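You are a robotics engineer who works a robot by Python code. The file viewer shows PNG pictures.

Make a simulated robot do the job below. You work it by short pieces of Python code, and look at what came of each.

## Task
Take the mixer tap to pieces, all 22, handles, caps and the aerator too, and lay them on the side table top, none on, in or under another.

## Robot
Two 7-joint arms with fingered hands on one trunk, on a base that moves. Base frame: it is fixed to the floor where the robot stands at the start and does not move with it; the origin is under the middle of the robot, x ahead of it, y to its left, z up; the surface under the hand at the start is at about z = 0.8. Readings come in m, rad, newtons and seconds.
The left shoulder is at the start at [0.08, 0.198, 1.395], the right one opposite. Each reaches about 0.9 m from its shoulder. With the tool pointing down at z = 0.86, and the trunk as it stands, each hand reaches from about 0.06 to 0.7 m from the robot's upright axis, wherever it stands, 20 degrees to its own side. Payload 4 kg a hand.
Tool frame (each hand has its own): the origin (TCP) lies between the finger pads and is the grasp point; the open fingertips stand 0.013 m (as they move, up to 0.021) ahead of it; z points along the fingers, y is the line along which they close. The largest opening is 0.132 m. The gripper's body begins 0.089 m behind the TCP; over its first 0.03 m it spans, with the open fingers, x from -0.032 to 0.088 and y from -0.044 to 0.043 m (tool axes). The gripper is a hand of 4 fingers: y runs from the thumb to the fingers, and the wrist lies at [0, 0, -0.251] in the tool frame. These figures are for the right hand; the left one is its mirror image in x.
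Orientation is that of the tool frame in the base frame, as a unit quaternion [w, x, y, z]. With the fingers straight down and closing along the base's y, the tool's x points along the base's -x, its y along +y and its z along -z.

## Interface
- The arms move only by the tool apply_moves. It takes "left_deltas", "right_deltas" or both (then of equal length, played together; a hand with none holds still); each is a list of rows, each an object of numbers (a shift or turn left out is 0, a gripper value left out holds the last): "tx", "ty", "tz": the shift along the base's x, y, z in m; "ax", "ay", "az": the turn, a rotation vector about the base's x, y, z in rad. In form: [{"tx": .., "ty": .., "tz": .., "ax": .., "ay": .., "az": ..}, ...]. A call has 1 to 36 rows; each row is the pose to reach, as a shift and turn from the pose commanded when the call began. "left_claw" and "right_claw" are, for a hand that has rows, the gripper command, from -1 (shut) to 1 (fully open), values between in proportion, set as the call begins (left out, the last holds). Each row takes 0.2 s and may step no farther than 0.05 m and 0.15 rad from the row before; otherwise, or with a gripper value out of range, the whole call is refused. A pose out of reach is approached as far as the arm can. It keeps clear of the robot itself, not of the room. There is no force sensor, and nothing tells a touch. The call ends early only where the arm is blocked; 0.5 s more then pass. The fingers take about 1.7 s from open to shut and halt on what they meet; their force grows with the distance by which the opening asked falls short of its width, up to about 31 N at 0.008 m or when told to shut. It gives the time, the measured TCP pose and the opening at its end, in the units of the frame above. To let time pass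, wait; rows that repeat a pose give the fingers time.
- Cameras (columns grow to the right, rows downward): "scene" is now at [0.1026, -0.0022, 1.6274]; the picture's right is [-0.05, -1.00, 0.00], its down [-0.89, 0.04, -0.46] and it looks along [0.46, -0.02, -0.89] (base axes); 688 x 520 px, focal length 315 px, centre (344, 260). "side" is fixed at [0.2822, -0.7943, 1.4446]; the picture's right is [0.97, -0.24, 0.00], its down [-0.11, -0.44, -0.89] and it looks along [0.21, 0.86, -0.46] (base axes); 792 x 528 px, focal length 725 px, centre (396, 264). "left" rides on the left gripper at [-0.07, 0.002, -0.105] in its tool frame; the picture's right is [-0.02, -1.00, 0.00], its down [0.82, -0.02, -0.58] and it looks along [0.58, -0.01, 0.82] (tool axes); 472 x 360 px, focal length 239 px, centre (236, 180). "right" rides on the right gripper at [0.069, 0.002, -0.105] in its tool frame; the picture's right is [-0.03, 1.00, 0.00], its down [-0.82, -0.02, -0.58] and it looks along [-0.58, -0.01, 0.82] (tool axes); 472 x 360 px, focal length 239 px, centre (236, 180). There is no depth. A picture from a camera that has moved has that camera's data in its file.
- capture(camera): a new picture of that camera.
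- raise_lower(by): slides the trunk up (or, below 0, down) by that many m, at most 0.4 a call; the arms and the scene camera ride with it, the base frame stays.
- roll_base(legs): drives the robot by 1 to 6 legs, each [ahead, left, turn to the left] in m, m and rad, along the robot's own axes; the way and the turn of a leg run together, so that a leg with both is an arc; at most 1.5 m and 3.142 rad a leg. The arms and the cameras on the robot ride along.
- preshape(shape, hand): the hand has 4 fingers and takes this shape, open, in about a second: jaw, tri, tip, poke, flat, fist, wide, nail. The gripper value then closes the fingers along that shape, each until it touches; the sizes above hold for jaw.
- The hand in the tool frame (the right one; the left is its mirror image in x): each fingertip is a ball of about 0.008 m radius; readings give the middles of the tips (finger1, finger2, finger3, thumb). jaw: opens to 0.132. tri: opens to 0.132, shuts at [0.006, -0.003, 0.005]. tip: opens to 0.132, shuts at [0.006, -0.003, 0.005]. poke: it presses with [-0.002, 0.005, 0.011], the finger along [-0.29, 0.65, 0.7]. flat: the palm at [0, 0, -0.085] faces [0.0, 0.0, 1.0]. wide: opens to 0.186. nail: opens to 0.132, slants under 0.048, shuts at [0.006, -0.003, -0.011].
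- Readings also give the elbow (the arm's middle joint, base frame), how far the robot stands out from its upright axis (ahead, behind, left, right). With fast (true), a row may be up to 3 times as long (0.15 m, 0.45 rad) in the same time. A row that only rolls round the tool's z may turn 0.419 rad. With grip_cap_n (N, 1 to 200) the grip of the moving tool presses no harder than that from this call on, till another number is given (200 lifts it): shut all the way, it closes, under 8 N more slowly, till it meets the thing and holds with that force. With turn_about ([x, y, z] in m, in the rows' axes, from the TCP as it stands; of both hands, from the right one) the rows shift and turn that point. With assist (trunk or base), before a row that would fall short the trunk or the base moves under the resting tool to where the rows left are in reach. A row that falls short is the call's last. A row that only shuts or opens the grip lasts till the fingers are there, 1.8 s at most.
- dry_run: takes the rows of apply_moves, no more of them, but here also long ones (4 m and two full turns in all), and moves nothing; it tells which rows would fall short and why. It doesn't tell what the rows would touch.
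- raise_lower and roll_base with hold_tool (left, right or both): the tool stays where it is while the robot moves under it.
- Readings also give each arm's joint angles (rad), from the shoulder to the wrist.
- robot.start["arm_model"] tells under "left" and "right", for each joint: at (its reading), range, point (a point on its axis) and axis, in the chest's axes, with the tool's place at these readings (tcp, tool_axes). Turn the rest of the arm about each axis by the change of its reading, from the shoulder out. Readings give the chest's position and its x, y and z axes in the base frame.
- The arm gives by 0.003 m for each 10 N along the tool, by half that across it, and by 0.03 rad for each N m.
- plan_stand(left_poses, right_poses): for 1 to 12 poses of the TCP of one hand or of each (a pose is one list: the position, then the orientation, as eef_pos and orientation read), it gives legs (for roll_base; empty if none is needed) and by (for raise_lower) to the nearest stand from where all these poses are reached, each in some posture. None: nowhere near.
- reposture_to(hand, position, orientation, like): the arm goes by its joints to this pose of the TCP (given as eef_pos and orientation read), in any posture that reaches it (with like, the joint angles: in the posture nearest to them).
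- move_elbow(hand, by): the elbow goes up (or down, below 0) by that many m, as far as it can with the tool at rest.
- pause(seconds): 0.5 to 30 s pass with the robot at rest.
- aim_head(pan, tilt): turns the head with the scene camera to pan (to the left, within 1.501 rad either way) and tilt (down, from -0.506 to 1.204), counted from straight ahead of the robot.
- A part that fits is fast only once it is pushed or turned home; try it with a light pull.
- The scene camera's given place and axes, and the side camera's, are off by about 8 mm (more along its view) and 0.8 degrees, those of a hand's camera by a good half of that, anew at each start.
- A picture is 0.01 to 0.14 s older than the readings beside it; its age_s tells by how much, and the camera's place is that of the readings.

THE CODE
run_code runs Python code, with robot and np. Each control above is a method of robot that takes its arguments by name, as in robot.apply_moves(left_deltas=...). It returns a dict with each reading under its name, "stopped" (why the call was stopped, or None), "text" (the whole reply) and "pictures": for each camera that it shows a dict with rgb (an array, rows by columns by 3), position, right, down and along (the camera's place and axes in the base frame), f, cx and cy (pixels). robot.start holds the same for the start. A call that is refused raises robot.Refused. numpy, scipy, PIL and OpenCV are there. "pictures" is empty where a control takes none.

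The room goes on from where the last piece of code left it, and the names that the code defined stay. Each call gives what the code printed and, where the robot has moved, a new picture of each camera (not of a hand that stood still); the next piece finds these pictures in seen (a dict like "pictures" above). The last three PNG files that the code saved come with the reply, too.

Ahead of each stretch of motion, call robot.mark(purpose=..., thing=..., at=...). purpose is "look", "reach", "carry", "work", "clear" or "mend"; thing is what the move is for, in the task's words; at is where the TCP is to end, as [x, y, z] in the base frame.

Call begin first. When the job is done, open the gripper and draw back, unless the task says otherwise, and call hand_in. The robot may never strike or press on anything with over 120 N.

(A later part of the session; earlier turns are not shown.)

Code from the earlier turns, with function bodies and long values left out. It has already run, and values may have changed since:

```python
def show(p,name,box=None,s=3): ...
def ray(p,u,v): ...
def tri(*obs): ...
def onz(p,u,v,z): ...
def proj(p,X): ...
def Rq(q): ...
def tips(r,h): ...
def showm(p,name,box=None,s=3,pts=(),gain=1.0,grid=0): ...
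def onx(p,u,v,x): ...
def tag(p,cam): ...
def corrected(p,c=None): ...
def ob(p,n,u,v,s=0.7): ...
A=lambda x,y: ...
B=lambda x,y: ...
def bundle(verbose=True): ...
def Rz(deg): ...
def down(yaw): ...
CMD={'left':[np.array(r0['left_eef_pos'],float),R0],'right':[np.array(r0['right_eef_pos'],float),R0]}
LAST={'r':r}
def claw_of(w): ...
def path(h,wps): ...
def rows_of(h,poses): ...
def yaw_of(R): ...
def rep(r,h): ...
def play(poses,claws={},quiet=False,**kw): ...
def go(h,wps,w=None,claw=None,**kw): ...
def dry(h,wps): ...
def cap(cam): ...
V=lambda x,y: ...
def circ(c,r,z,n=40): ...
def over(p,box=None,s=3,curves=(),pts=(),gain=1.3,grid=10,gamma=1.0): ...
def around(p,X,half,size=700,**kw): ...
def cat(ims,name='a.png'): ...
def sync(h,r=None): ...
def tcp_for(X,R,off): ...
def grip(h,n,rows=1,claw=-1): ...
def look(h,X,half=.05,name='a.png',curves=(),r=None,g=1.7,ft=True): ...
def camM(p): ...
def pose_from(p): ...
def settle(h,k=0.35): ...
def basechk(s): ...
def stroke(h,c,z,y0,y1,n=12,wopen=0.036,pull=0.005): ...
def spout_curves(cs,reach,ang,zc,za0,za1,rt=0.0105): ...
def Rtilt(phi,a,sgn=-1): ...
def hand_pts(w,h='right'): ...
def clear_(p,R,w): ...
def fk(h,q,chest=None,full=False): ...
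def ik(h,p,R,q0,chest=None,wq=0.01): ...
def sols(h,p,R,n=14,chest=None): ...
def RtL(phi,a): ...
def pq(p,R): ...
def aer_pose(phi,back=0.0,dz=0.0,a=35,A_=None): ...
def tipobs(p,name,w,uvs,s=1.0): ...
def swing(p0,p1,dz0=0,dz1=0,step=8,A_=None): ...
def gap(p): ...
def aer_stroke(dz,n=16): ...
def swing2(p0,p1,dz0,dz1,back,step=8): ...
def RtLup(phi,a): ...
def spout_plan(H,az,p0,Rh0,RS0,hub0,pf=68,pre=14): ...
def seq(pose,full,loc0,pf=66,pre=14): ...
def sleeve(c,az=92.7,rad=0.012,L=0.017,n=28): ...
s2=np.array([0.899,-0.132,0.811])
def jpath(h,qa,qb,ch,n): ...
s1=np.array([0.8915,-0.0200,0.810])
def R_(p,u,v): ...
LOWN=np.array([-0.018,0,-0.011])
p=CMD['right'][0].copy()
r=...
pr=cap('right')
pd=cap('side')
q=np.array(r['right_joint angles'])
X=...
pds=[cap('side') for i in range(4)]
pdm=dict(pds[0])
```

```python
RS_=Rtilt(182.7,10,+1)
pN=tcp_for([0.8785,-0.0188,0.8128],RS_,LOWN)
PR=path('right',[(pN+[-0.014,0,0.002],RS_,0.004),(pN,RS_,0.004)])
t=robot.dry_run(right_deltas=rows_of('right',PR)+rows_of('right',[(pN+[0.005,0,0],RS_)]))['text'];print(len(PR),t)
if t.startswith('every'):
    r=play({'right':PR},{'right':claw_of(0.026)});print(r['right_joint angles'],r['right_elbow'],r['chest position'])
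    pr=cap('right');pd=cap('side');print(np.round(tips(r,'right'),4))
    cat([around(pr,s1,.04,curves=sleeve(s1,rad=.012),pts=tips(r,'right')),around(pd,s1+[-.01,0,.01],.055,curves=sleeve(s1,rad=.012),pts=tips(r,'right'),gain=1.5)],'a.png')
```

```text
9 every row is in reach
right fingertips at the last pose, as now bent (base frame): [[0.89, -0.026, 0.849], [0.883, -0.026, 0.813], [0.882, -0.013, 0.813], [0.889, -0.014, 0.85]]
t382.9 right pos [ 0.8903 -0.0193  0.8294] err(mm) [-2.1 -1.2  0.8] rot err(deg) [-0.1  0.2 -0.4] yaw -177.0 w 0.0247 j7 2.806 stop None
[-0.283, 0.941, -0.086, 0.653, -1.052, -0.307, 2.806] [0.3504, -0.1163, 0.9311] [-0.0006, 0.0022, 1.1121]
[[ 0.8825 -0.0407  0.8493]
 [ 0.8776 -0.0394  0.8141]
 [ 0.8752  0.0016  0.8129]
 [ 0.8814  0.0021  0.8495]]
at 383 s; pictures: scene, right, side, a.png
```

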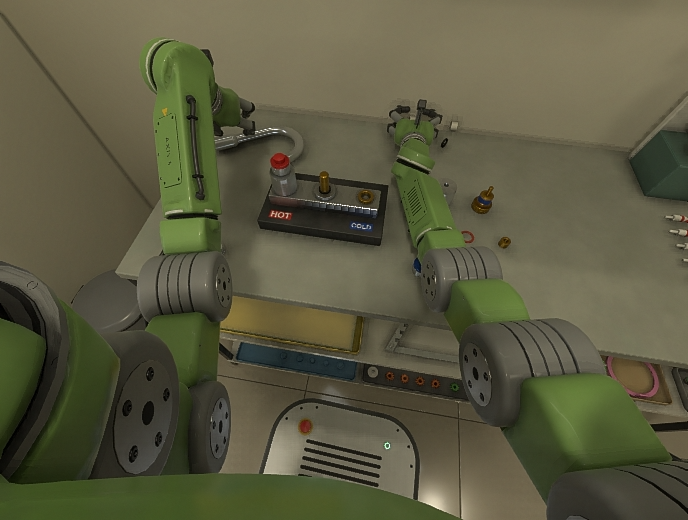

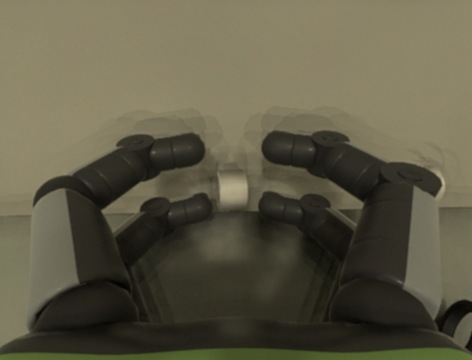

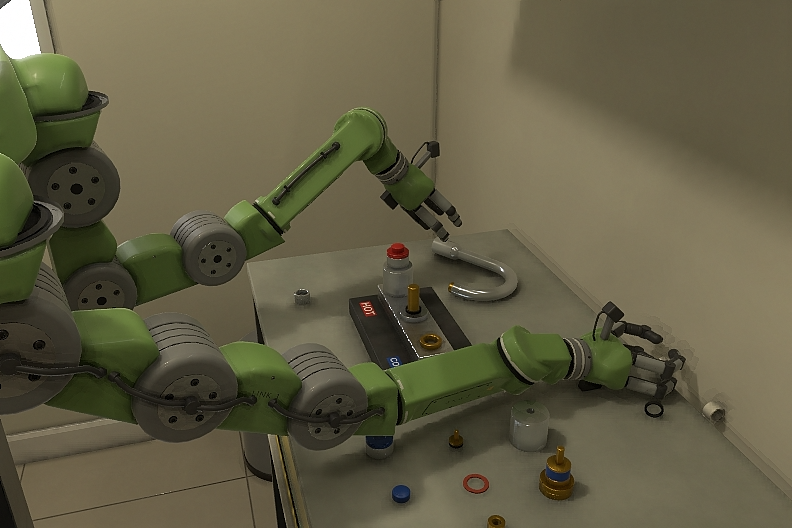

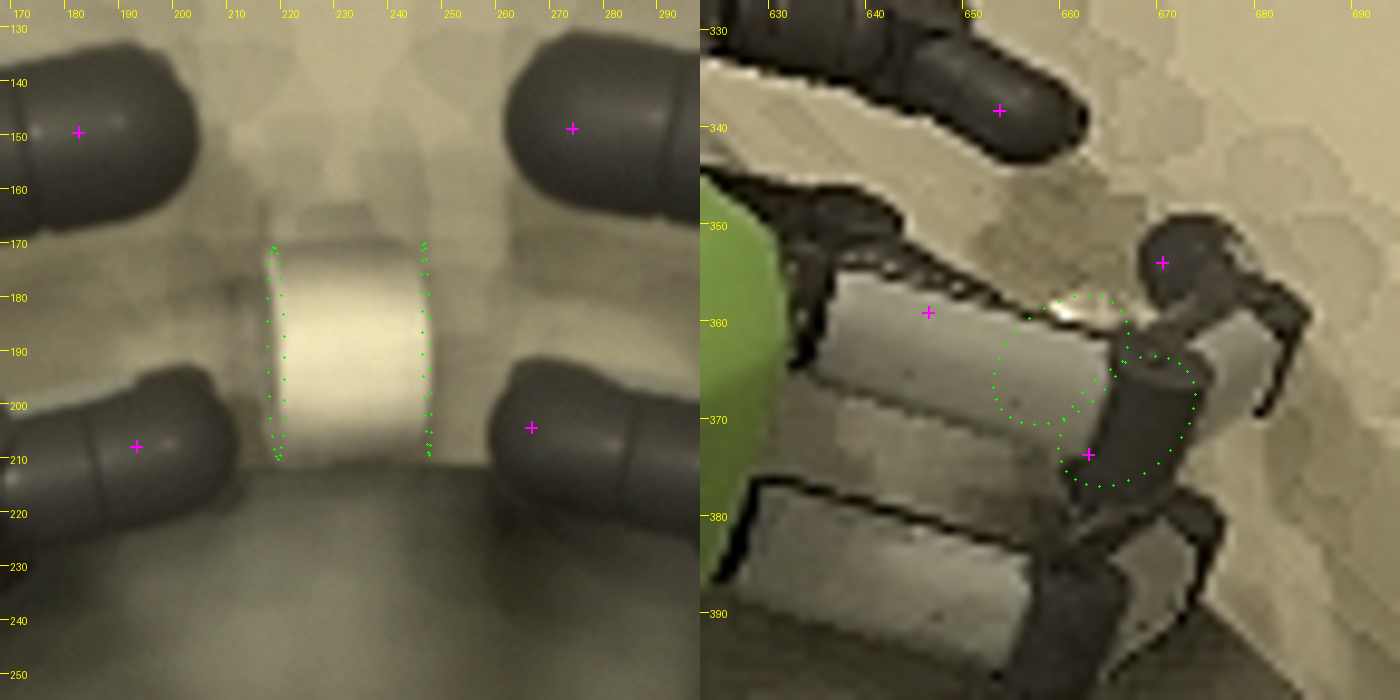

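```python
r=go('right',[(CMD['right'][0]+[0.003,0.0012,-0.001],None,0.002)],quiet=True)
for i in range(3):
    r=go('right',[(CMD['right'][0]+[0.0013,0.0,0.0],None)],quiet=True)
    ex=r['right_eef_pos'][0]-CMD['right'][0][0];T=tips(r,'right')
    print(i,round(ex*1000,1),r['chest position'],np.round(T[:,0],4),np.round(T[1:3,2],4),r['right_joint angles'][6],r['stopped'])
    if ex<-0.0028 or r['chest position'][0]<-0.002 or T[[0,3],0].mean()>0.8873: break
pr=cap('right');pd=cap('side')
cat([around(pr,s1,.04,curves=sleeve(s1,rad=.012),pts=tips(r,'right')),around(pd,s1+[-.01,0,.01],.055,curves=sleeve(s1,rad=.012),pts=tips(r,'right'),gain=1.5)],'a.png')
```

```text
0 -2.2 [-0.0011, 0.0021, 1.1121] [0.8867 0.8819 0.8794 0.8855] [0.8131 0.8119] 2.937 None
1 -3.4 [-0.0016, 0.0007, 1.1109] [0.8868 0.882  0.8795 0.8855] [0.813  0.8119] 2.965 None
at 385 s; pictures: scene, right, side, a.png
```

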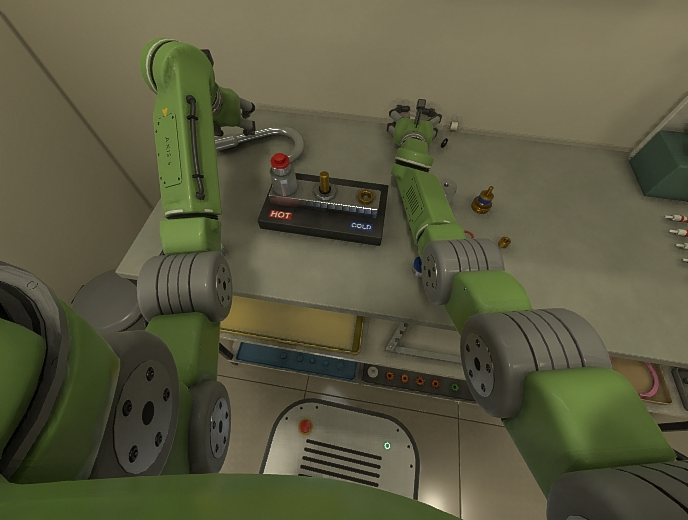

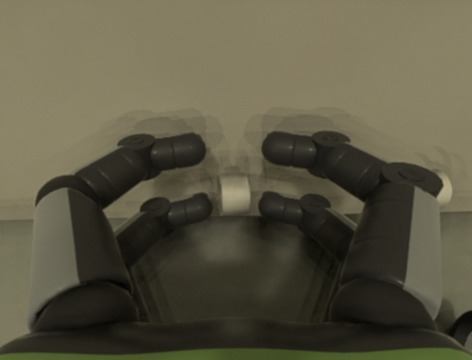

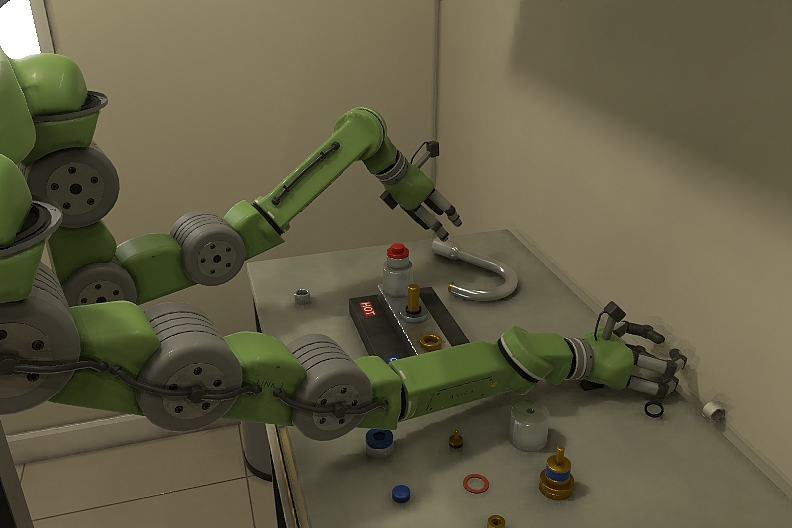

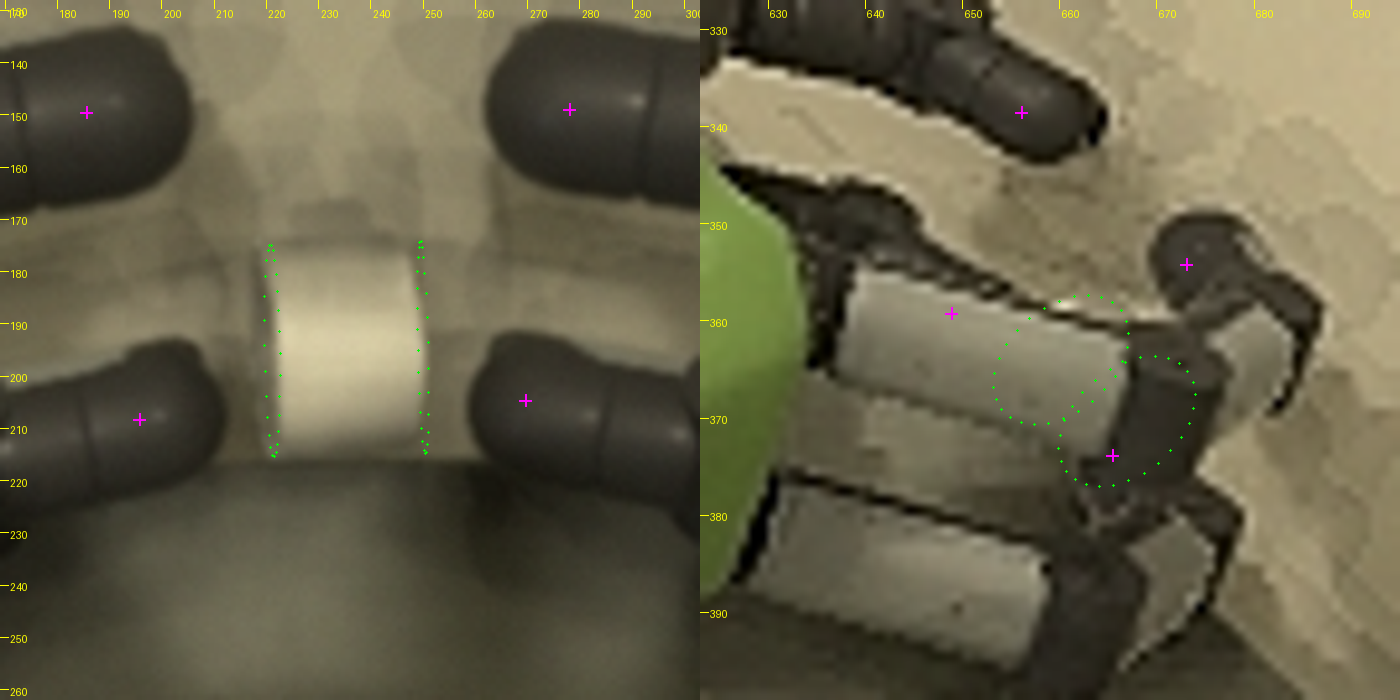

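```python
r=go('right',[(CMD['right'][0]+[-0.001,0.0,0.0],None)],quiet=True)
r=grip('right',1)
print(r['chest position'],np.round(tips(r,'right'),4))
pr=cap('right');pd=cap('side')
cat([around(pr,s1,.04,curves=sleeve(s1,rad=.012),pts=tips(r,'right')),around(pd,s1+[-.01,0,.01],.055,curves=sleeve(s1,rad=.012),pts=tips(r,'right'),gain=1.5)],'a.png')
```

```text
t385.7 right pos [ 0.895  -0.0192  0.8286] err(mm) [-2.  -2.3  1. ] rot err(deg) [-0.1 -0.  -0.3] yaw -176.9 w 0.0154 j7 2.967 stop None
[[0.0178, 0.0147, -0.0123], [-0.0175, 0.0141, -0.0099], [-0.0181, -0.0148, -0.01], [0.0178, -0.0154, -0.0108]]
[-0.0013, 0.0013, 1.1113] [[ 0.8866 -0.0342  0.8483]
 [ 0.8828 -0.0339  0.8131]
 [ 0.8814 -0.005   0.8125]
 [ 0.8868 -0.0041  0.848 ]]
at 386 s; pictures: scene, right, side, a.png
```

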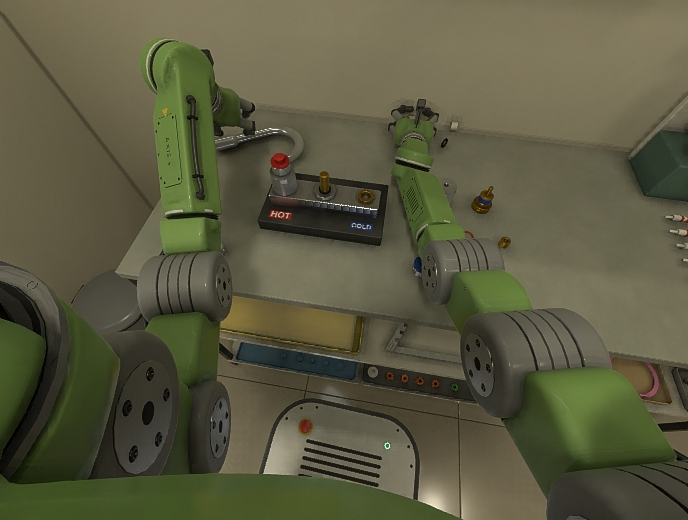

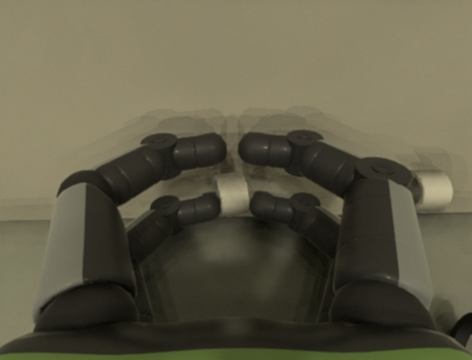

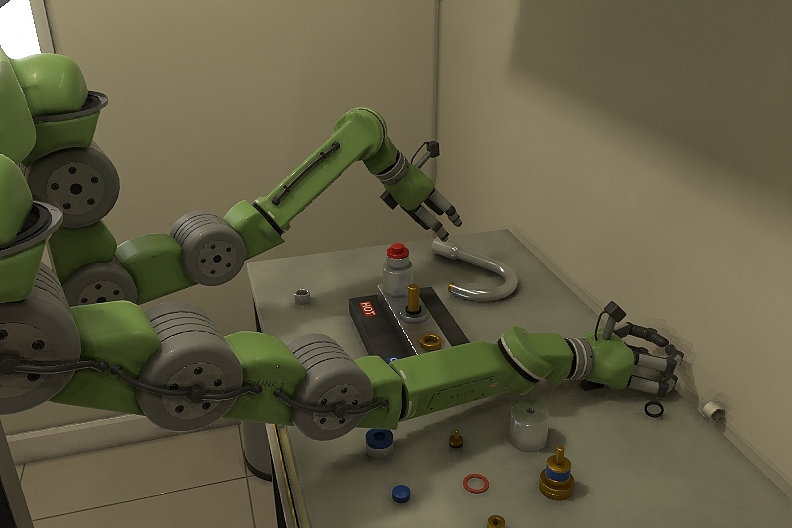

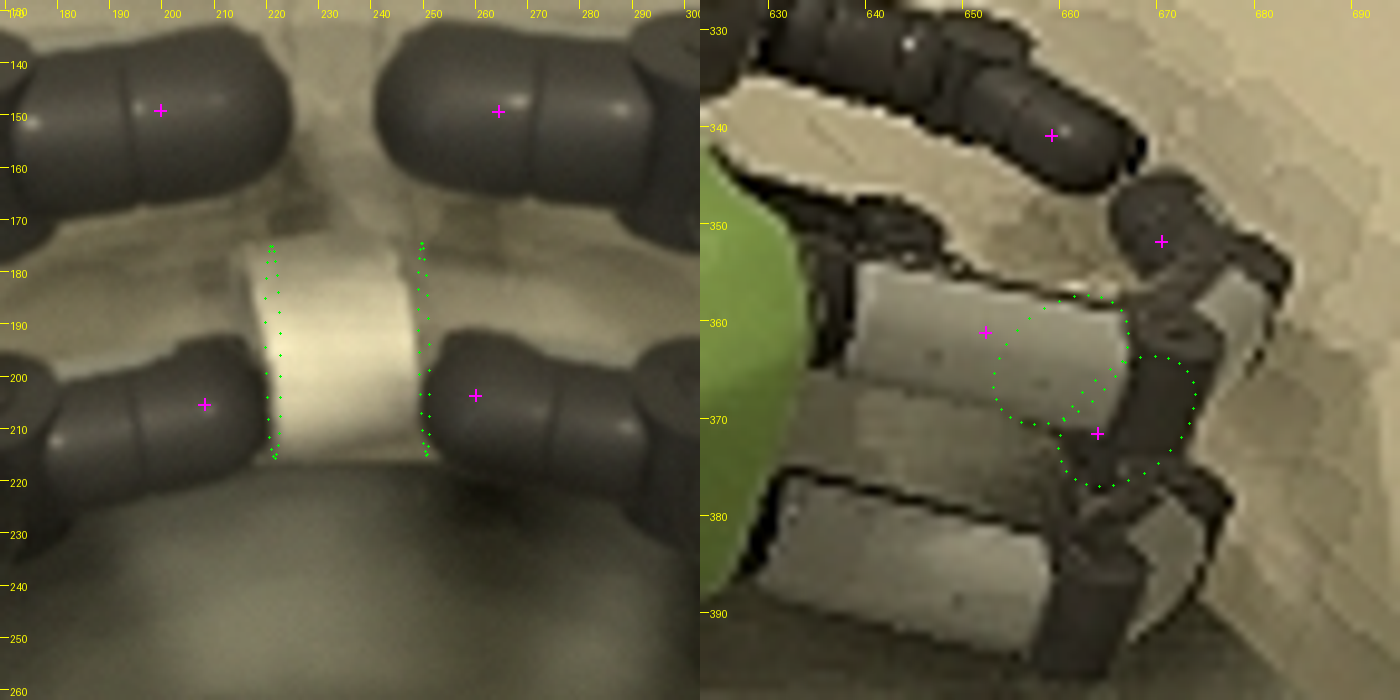

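```python
B=CMD['right'][0]+RS_.apply(LOWN)
def lowpose(d,a): 
    R=Rtilt(182.7,a,+1);return (tcp_for(B+np.array(d),R,LOWN),R)
PR=[lowpose([-0.016,-0.0007,0.004],11.5),lowpose([-0.032,-0.0014,0.0045],13.5),lowpose([-0.040,-0.0018,0.004],15)]
r=play({'right':PR});print(r['right_fingertips'],r['right_elbow'])
pr=cap('right');pd=cap('side');print(np.round(tips(r,'right'),4))
X=tips(r,'right')[1:3].mean(0)+[0.012,0,0]
cat([around(pr,X,.05,pts=tips(r,'right')),around(pd,X,.06,pts=tips(r,'right'),gain=1.5)],'a.png')
```

```text
t387.7 right pos [ 0.8566 -0.0212  0.8321] err(mm) [-1.8 -2.5  1.8] rot err(deg) [ 0.  -0.  -0.1] yaw -177.4 w 0.0 j7 2.327 stop None
[[0.0179, 0.0073, -0.0108], [-0.0176, 0.0072, -0.0114], [-0.0176, -0.0071, -0.011], [0.0191, -0.0064, -0.01]] [0.3137, -0.1245, 0.9034]
[[ 0.8511 -0.0288  0.8522]
 [ 0.8414 -0.0291  0.818 ]
 [ 0.8411 -0.0148  0.8179]
 [ 0.8516 -0.015   0.8531]]
at 388 s; pictures: scene, right, side, a.png
```

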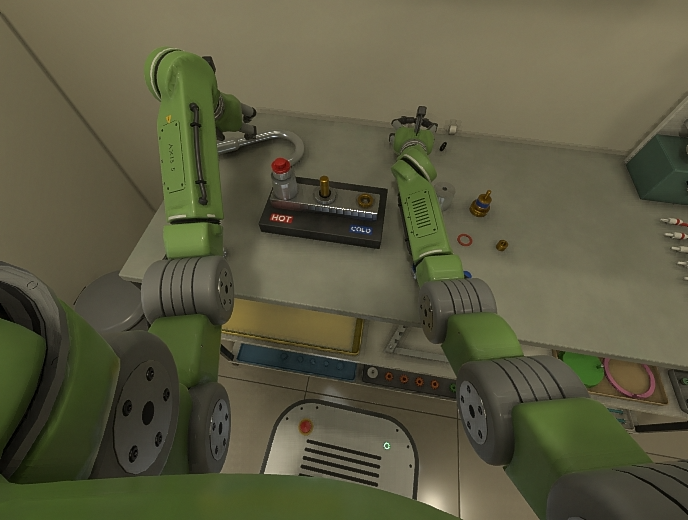

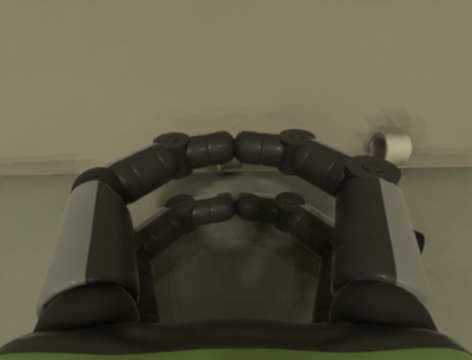

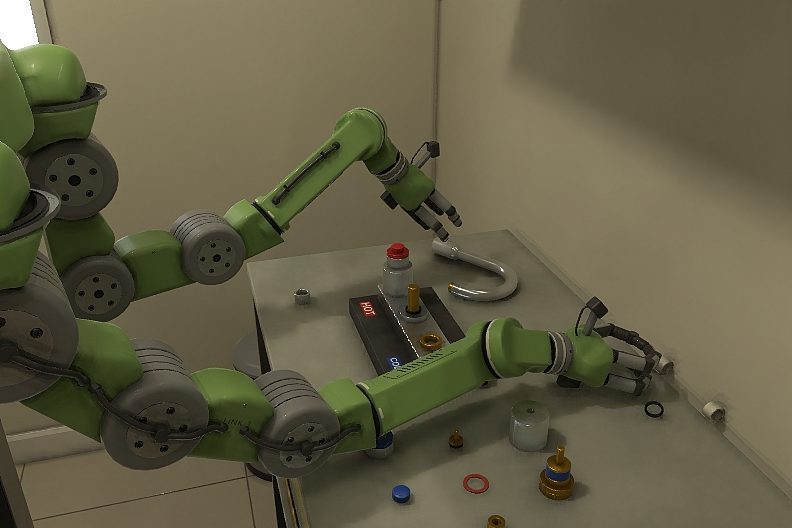

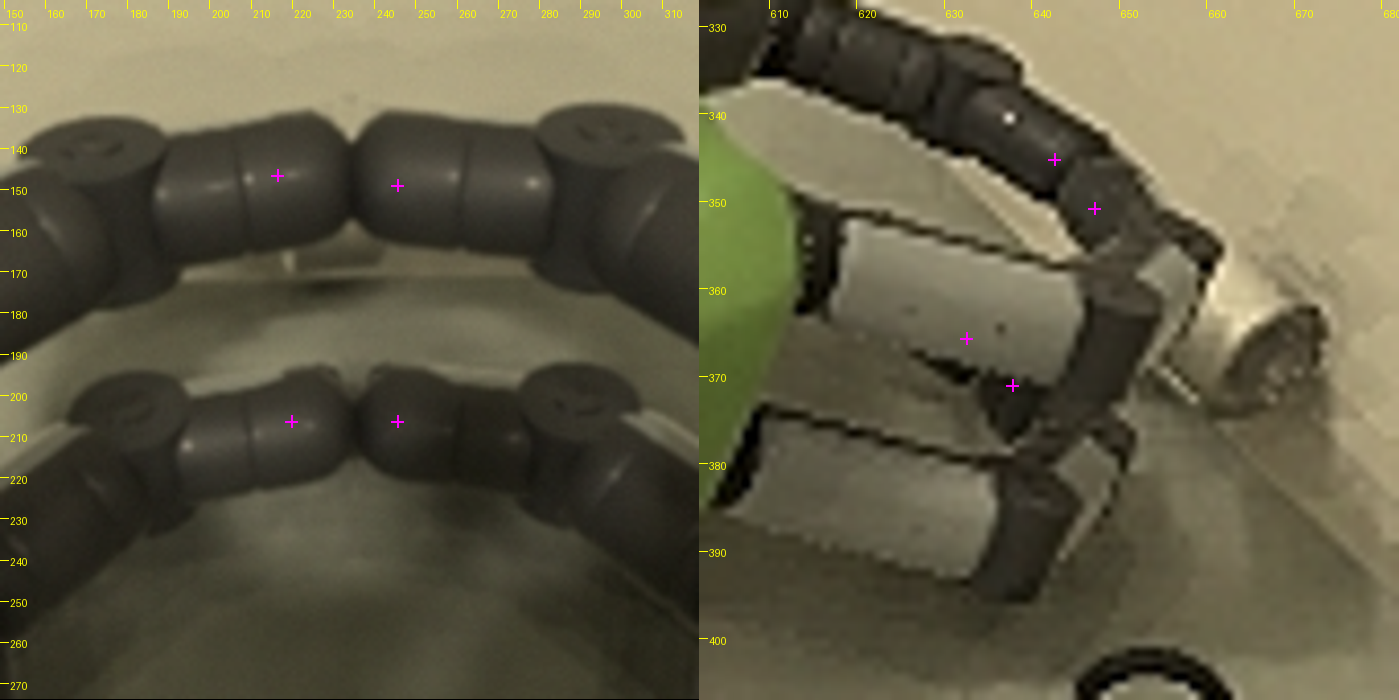

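```python
print(r['chest position'])
if r['chest position'][2]>1.116:
    pass
RS_=Rtilt(181.6,10.7,+1)
pN=tcp_for([0.8805,-0.0165,0.8115],RS_,LOWN)
PR=path('right',[(pN+[-0.014,0,0.003],RS_,0.005),(pN,RS_,0.004)])
t=robot.dry_run(right_deltas=rows_of('right',PR)+rows_of('right',[(pN+[0.004,0,0],RS_)]))['text'];print(len(PR),t)
if t.startswith('every'):
    r=play({'right':PR},{'right':claw_of(0.026)});print(r['right_joint angles'],r['right_elbow'],r['chest position'])
    pr=cap('right');pd=cap('side');print(np.round(tips(r,'right'),4))
    cat([around(pr,s1,.04,curves=sleeve(s1,rad=.012),pts=tips(r,'right')),around(pd,s1+[-.01,0,.01],.055,curves=sleeve(s1,rad=.012),pts=tips(r,'right'),gain=1.5)],'a.png')
```

```text
[-0.002, 0.0021, 1.1222]
9 right hand would fall short: row 9, 10 (row 9: joint 7 at its end (1 is at the shoulder); short by 0.004 m and 0.0 rad; another posture of the arm reaches the last pose; with assist the robot looks for a place from which the rows are in reach)
right fingertips at the last pose, as now bent (base frame): [[0.891, -0.025, 0.847], [0.884, -0.025, 0.812], [0.883, -0.011, 0.812], [0.891, -0.012, 0.848]]
at 388 s; pictures: scene, side
```

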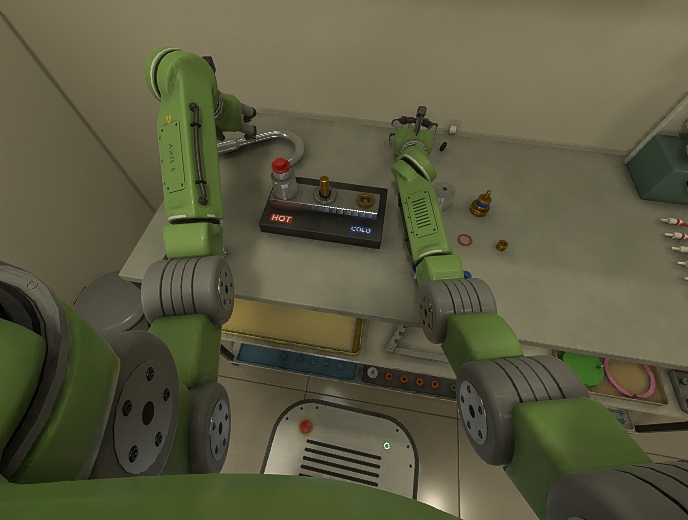

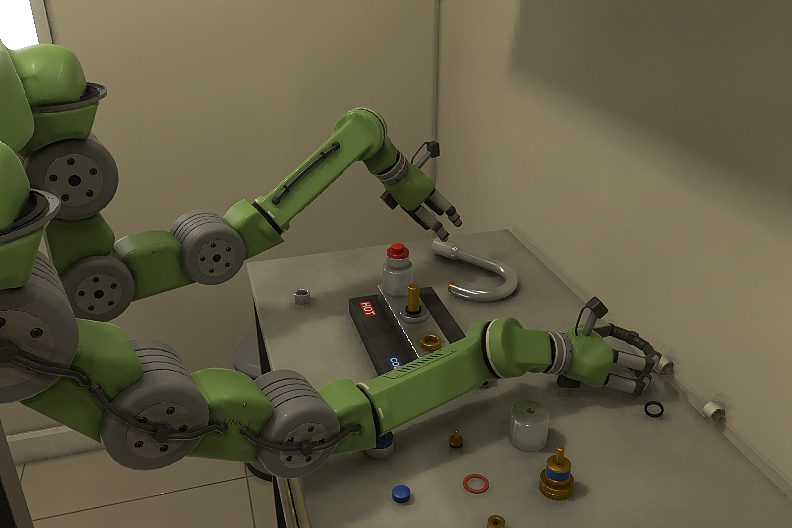

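```python
PR=path('right',[(pN+[-0.008,0,0.002],RS_,0.004)])
r=play({'right':PR},{'right':claw_of(0.026)},quiet=True)
r=robot.raise_lower(by=-0.026,hold_tool='both');LAST['r']=r
print(r['stopped'],r['chest position'],r['right_eef_pos'],r['right_joint angles'],r['right_elbow'],r['left_eef_pos'])
PR=path('right',[(pN,RS_,0.004)])
t=robot.dry_run(right_deltas=rows_of('right',PR)+rows_of('right',[(pN+[0.005,0,0],RS_)]))['text'];print(len(PR),t)
if t.startswith('every'):
    r=play({'right':PR});print(r['right_joint angles'],r['right_elbow'],r['chest position'])
    pr=cap('right');pd=cap('side');print(np.round(tips(r,'right'),4))
    cat([around(pr,s1,.04,curves=sleeve(s1,rad=.012),pts=tips(r,'right')),around(pd,s1+[-.01,0,.01],.055,curves=sleeve(s1,rad=.012),pts=tips(r,'right'),gain=1.5)],'a.png')
```

```text
None [-0.0003, 0.0011, 1.0995] [0.8843, -0.0163, 0.8297] [-0.295, 0.909, -0.108, 0.796, -0.81, -0.393, 2.604] [0.3392, -0.1159, 0.9039] [0.6582, 0.3795, 0.9035]
3 every row is in reach
right fingertips at the last pose, as now bent (base frame): [[0.89, -0.038, 0.847], [0.884, -0.038, 0.812], [0.883, 0.004, 0.812], [0.889, 0.004, 0.848]]
t392.5 right pos [ 0.892  -0.0169  0.8279] err(mm) [-2.6 -0.8  0.8] rot err(deg) [ 0.3 -0.1 -0. ] yaw 179.9 w 0.0248 j7 2.71 stop None
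[-0.291, 0.976, -0.148, 0.724, -0.929, -0.356, 2.71] [0.3503, -0.114, 0.9187] [-0.0001, 0.0012, 1.0995]
[[ 0.8857 -0.0386  0.847 ]
 [ 0.8777 -0.0383  0.8117]
 [ 0.8768  0.0035  0.8122]
 [ 0.8841  0.0037  0.8487]]
at 393 s; pictures: scene, right, side, a.png
```

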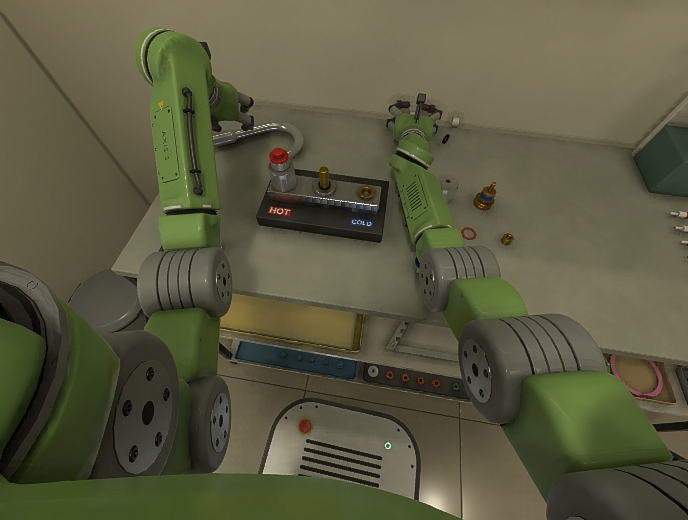

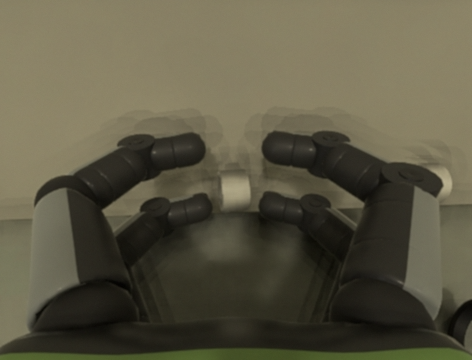

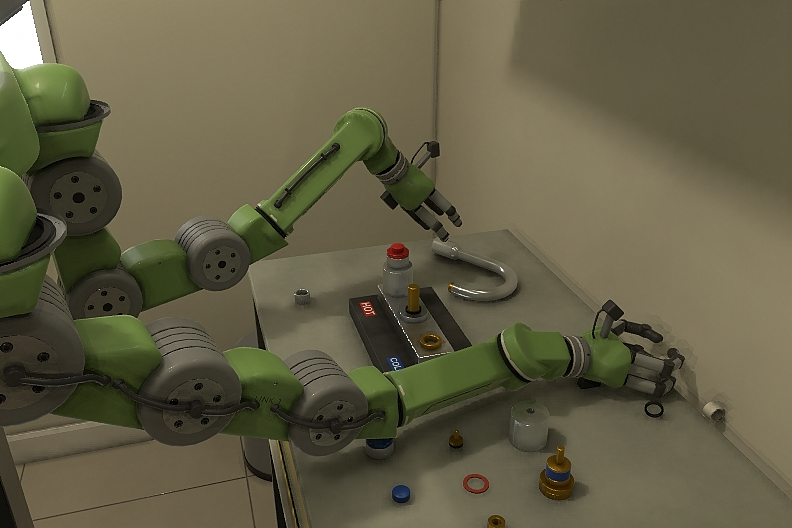

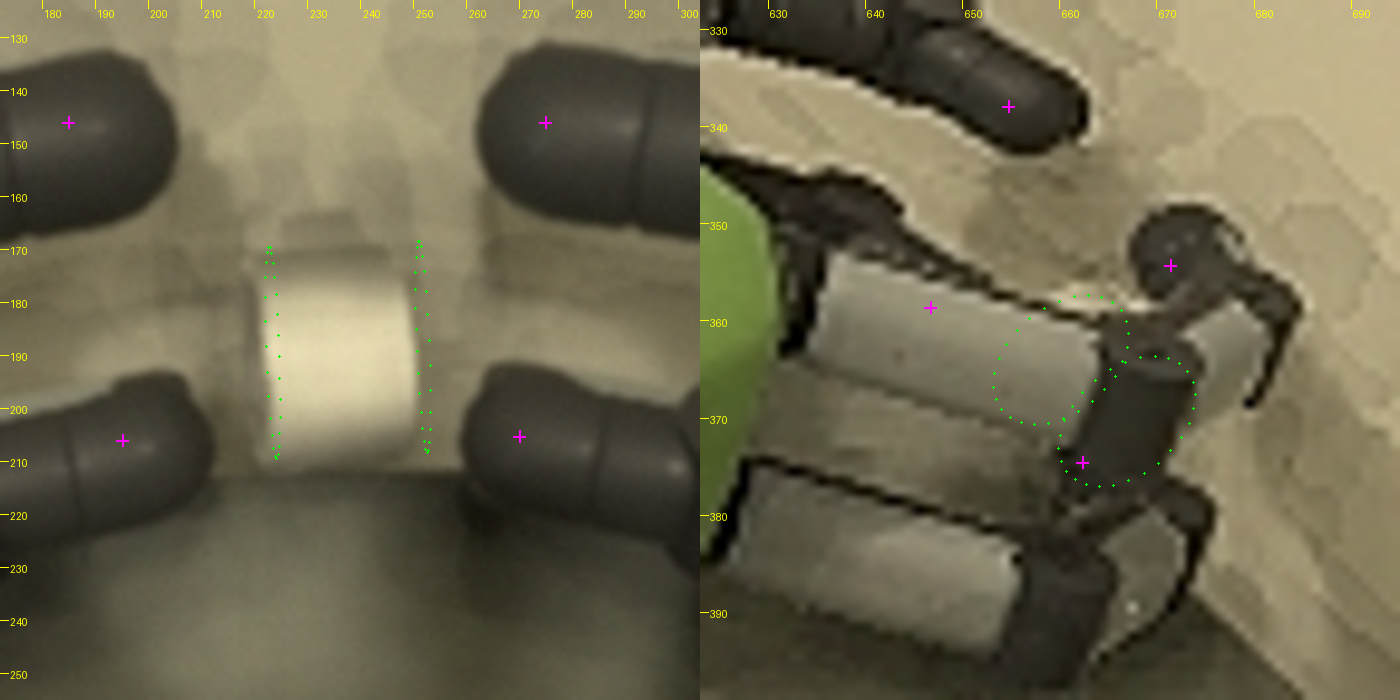

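```python
r=go('right',[(CMD['right'][0]+[0.003,0.0,-0.0012],None,0.002)],quiet=True)
for i in range(3):
    ex=r['right_eef_pos'][0]-CMD['right'][0][0];T=tips(r,'right')
    print(i,round(ex*1000,1),r['chest position'],np.round(T[:,0],4),np.round(T[1:3,2],4),r['right_joint angles'][6],r['stopped'])
    if ex<-0.003 or r['chest position'][0]<-0.0015 or T[[0,3],0].mean()>0.8873 or i==2: break
    r=go('right',[(CMD['right'][0]+[0.0012,0.0,0.0],None)],quiet=True)
pr0=cap('right')
r=grip('right',2)
print(r['chest position'],np.round(tips(r,'right'),4))
pr=cap('right');pd=cap('side')
cat([around(pr0,s1,.04,size=470),around(pr,s1,.04,size=470),around(pd,s1+[-.01,0,.01],.055,size=470,gain=1.5)],'a.png')
```

```text
0 -2.4 [-0.0006, 0.0012, 1.0995] [0.8888 0.881  0.88   0.8872] [0.8105 0.8108] 2.782 None
t393.9 right pos [ 0.8944 -0.0167  0.8264] err(mm) [-3.2 -0.6  0.5] rot err(deg) [ 0.1 -0.3 -0.1] yaw -179.3 w 0.0153 j7 2.787 stop None
[[0.0181, 0.0149, -0.0115], [-0.0183, 0.0154, -0.0101], [-0.018, -0.015, -0.0102], [0.0191, -0.0135, -0.0113]]
[-0.0003, 0.0011, 1.0995] [[ 0.8867 -0.0318  0.8462]
 [ 0.8816 -0.0324  0.8102]
 [ 0.8807 -0.002   0.8106]
 [ 0.8864 -0.0034  0.8473]]
at 394 s; pictures: scene, right, side, a.png
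```

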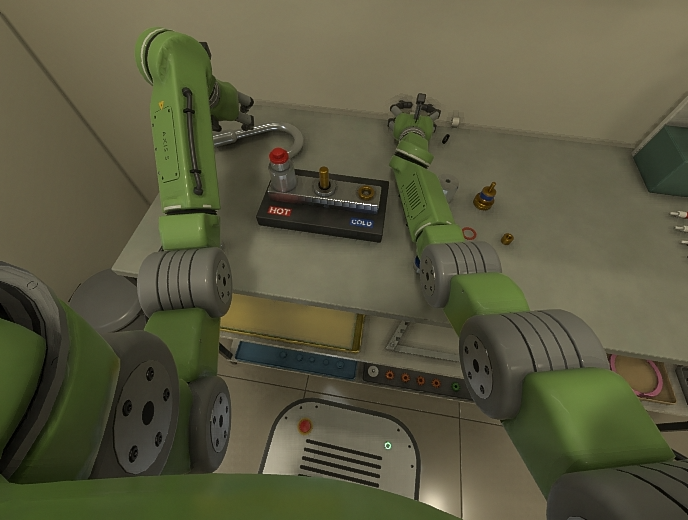

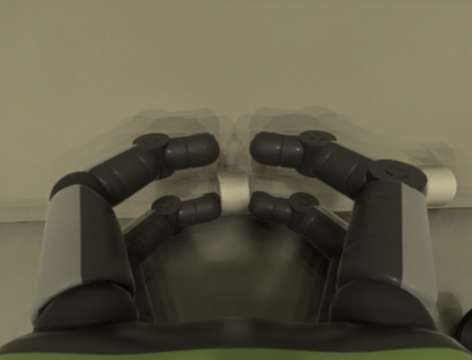

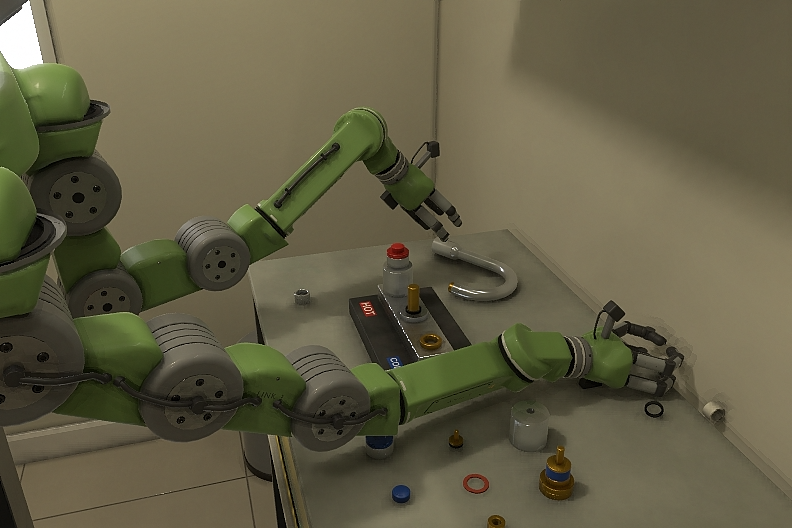

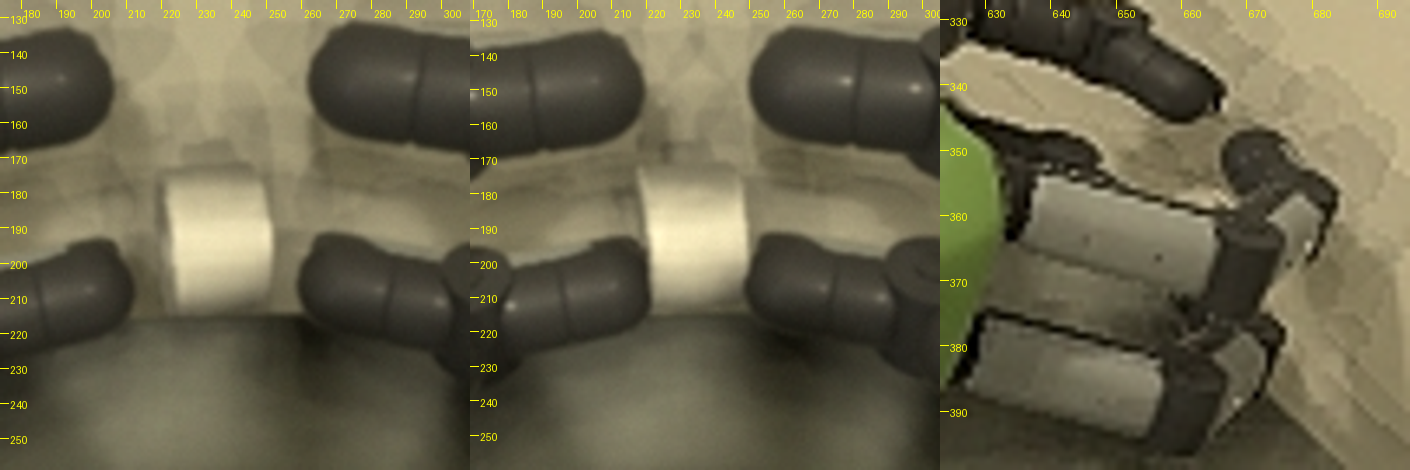

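```python
p=CMD['right'][0].copy()
r=play({'right':[(p+[-0.0025,0,0.003],RS_),(p+[-0.004,0,0.007],RS_),(p+[-0.0055,0,0.010],RS_)]});print(r['right_fingertips'])
pq0=tag(r['pictures']['right'],'right') if 'right' in r['pictures'] else None
pr=cap('right');pd=cap('side');print(np.round(tips(r,'right'),4))
cat([around(pq0 or pr,s1,.04,size=470),around(pr,s1,.04,size=470),around(pd,s1+[-.01,0,.01],.055,size=470,gain=1.5)],'a.png')
```

```text
t395.1 right pos [ 0.8898 -0.0176  0.8363] err(mm) [-2.3 -1.5  0.4] rot err(deg) [ 0.2 -0.2 -0.1] yaw -179.7 w 0.0042 j7 2.592 stop None
[[0.018, 0.0044, -0.0114], [-0.0178, 0.0142, -0.0105], [-0.0174, -0.0135, -0.0108], [0.0192, -0.0083, -0.0109]]
[[ 0.882  -0.0223  0.8561]
 [ 0.8766 -0.0321  0.8206]
 [ 0.8757 -0.0044  0.8212]
 [ 0.8824 -0.0096  0.8572]]
at 395 s; pictures: scene, right, side, a.png
```

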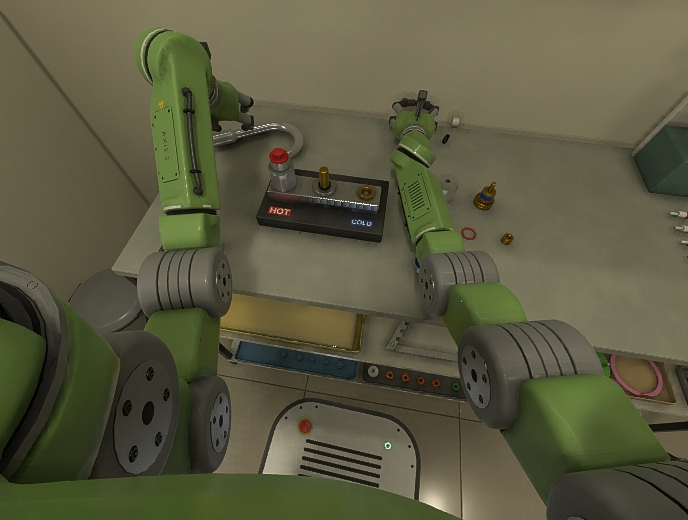

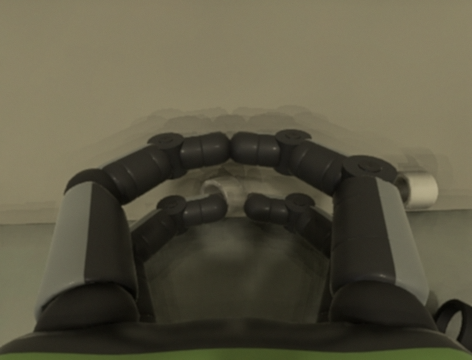

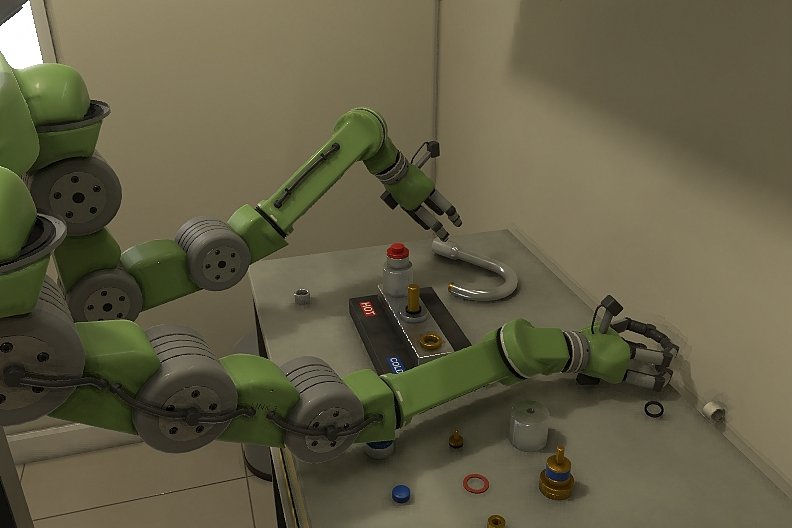

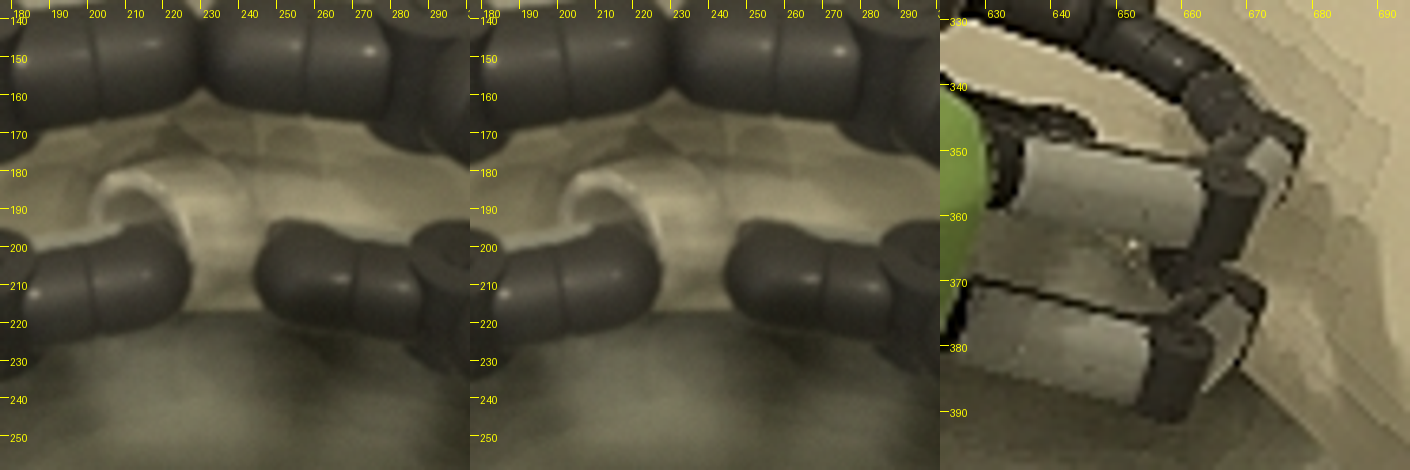

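```python
cat([over(pr,(180,150,300,250),7,gain=1.7)],'b.png')
B=CMD['right'][0]+RS_.apply(LOWN)
def lowpose(d,a): 
    R=Rtilt(181.6,a,+1);return (tcp_for(B+np.array(d),R,LOWN),R)
PR=[lowpose([-0.004,0,0.003],11),lowpose([-0.012,0,0.004],11.5),lowpose([-0.021,0,0.003],12.5),lowpose([-0.028,0,0.001],13.5)]
r=play({'right':PR});print(r['right_fingertips'],r['right_elbow'],r['chest position'])
pr=cap('right');pd=cap('side');print(np.round(tips(r,'right'),4))
X=tips(r,'right')[1:3].mean(0)+[0.012,0,0]
cat([around(pr,X,.05,pts=tips(r,'right'),gain=1.6),around(pd,X,.06,pts=tips(r,'right'),gain=1.5)],'a.png')
```

```text
t396.6 right pos [ 0.8626 -0.0181  0.8396] err(mm) [-2.3 -2.   3.4] rot err(deg) [ 0.2 -0.4  0.2] yaw -179.1 w 0.0 j7 2.34 stop None
[[0.0174, 0.0062, -0.0107], [-0.0186, 0.0069, -0.0107], [-0.0182, -0.0076, -0.0108], [0.0192, -0.0061, -0.0096]] [0.3222, -0.1158, 0.8832] [-0.0008, 0.0009, 1.0996]
[[ 0.8563 -0.0246  0.8589]
 [ 0.8482 -0.0254  0.8239]
 [ 0.8477 -0.0109  0.8243]
 [ 0.8574 -0.0122  0.8605]]
at 397 s; pictures: scene, right, side, b.png, a.png
```

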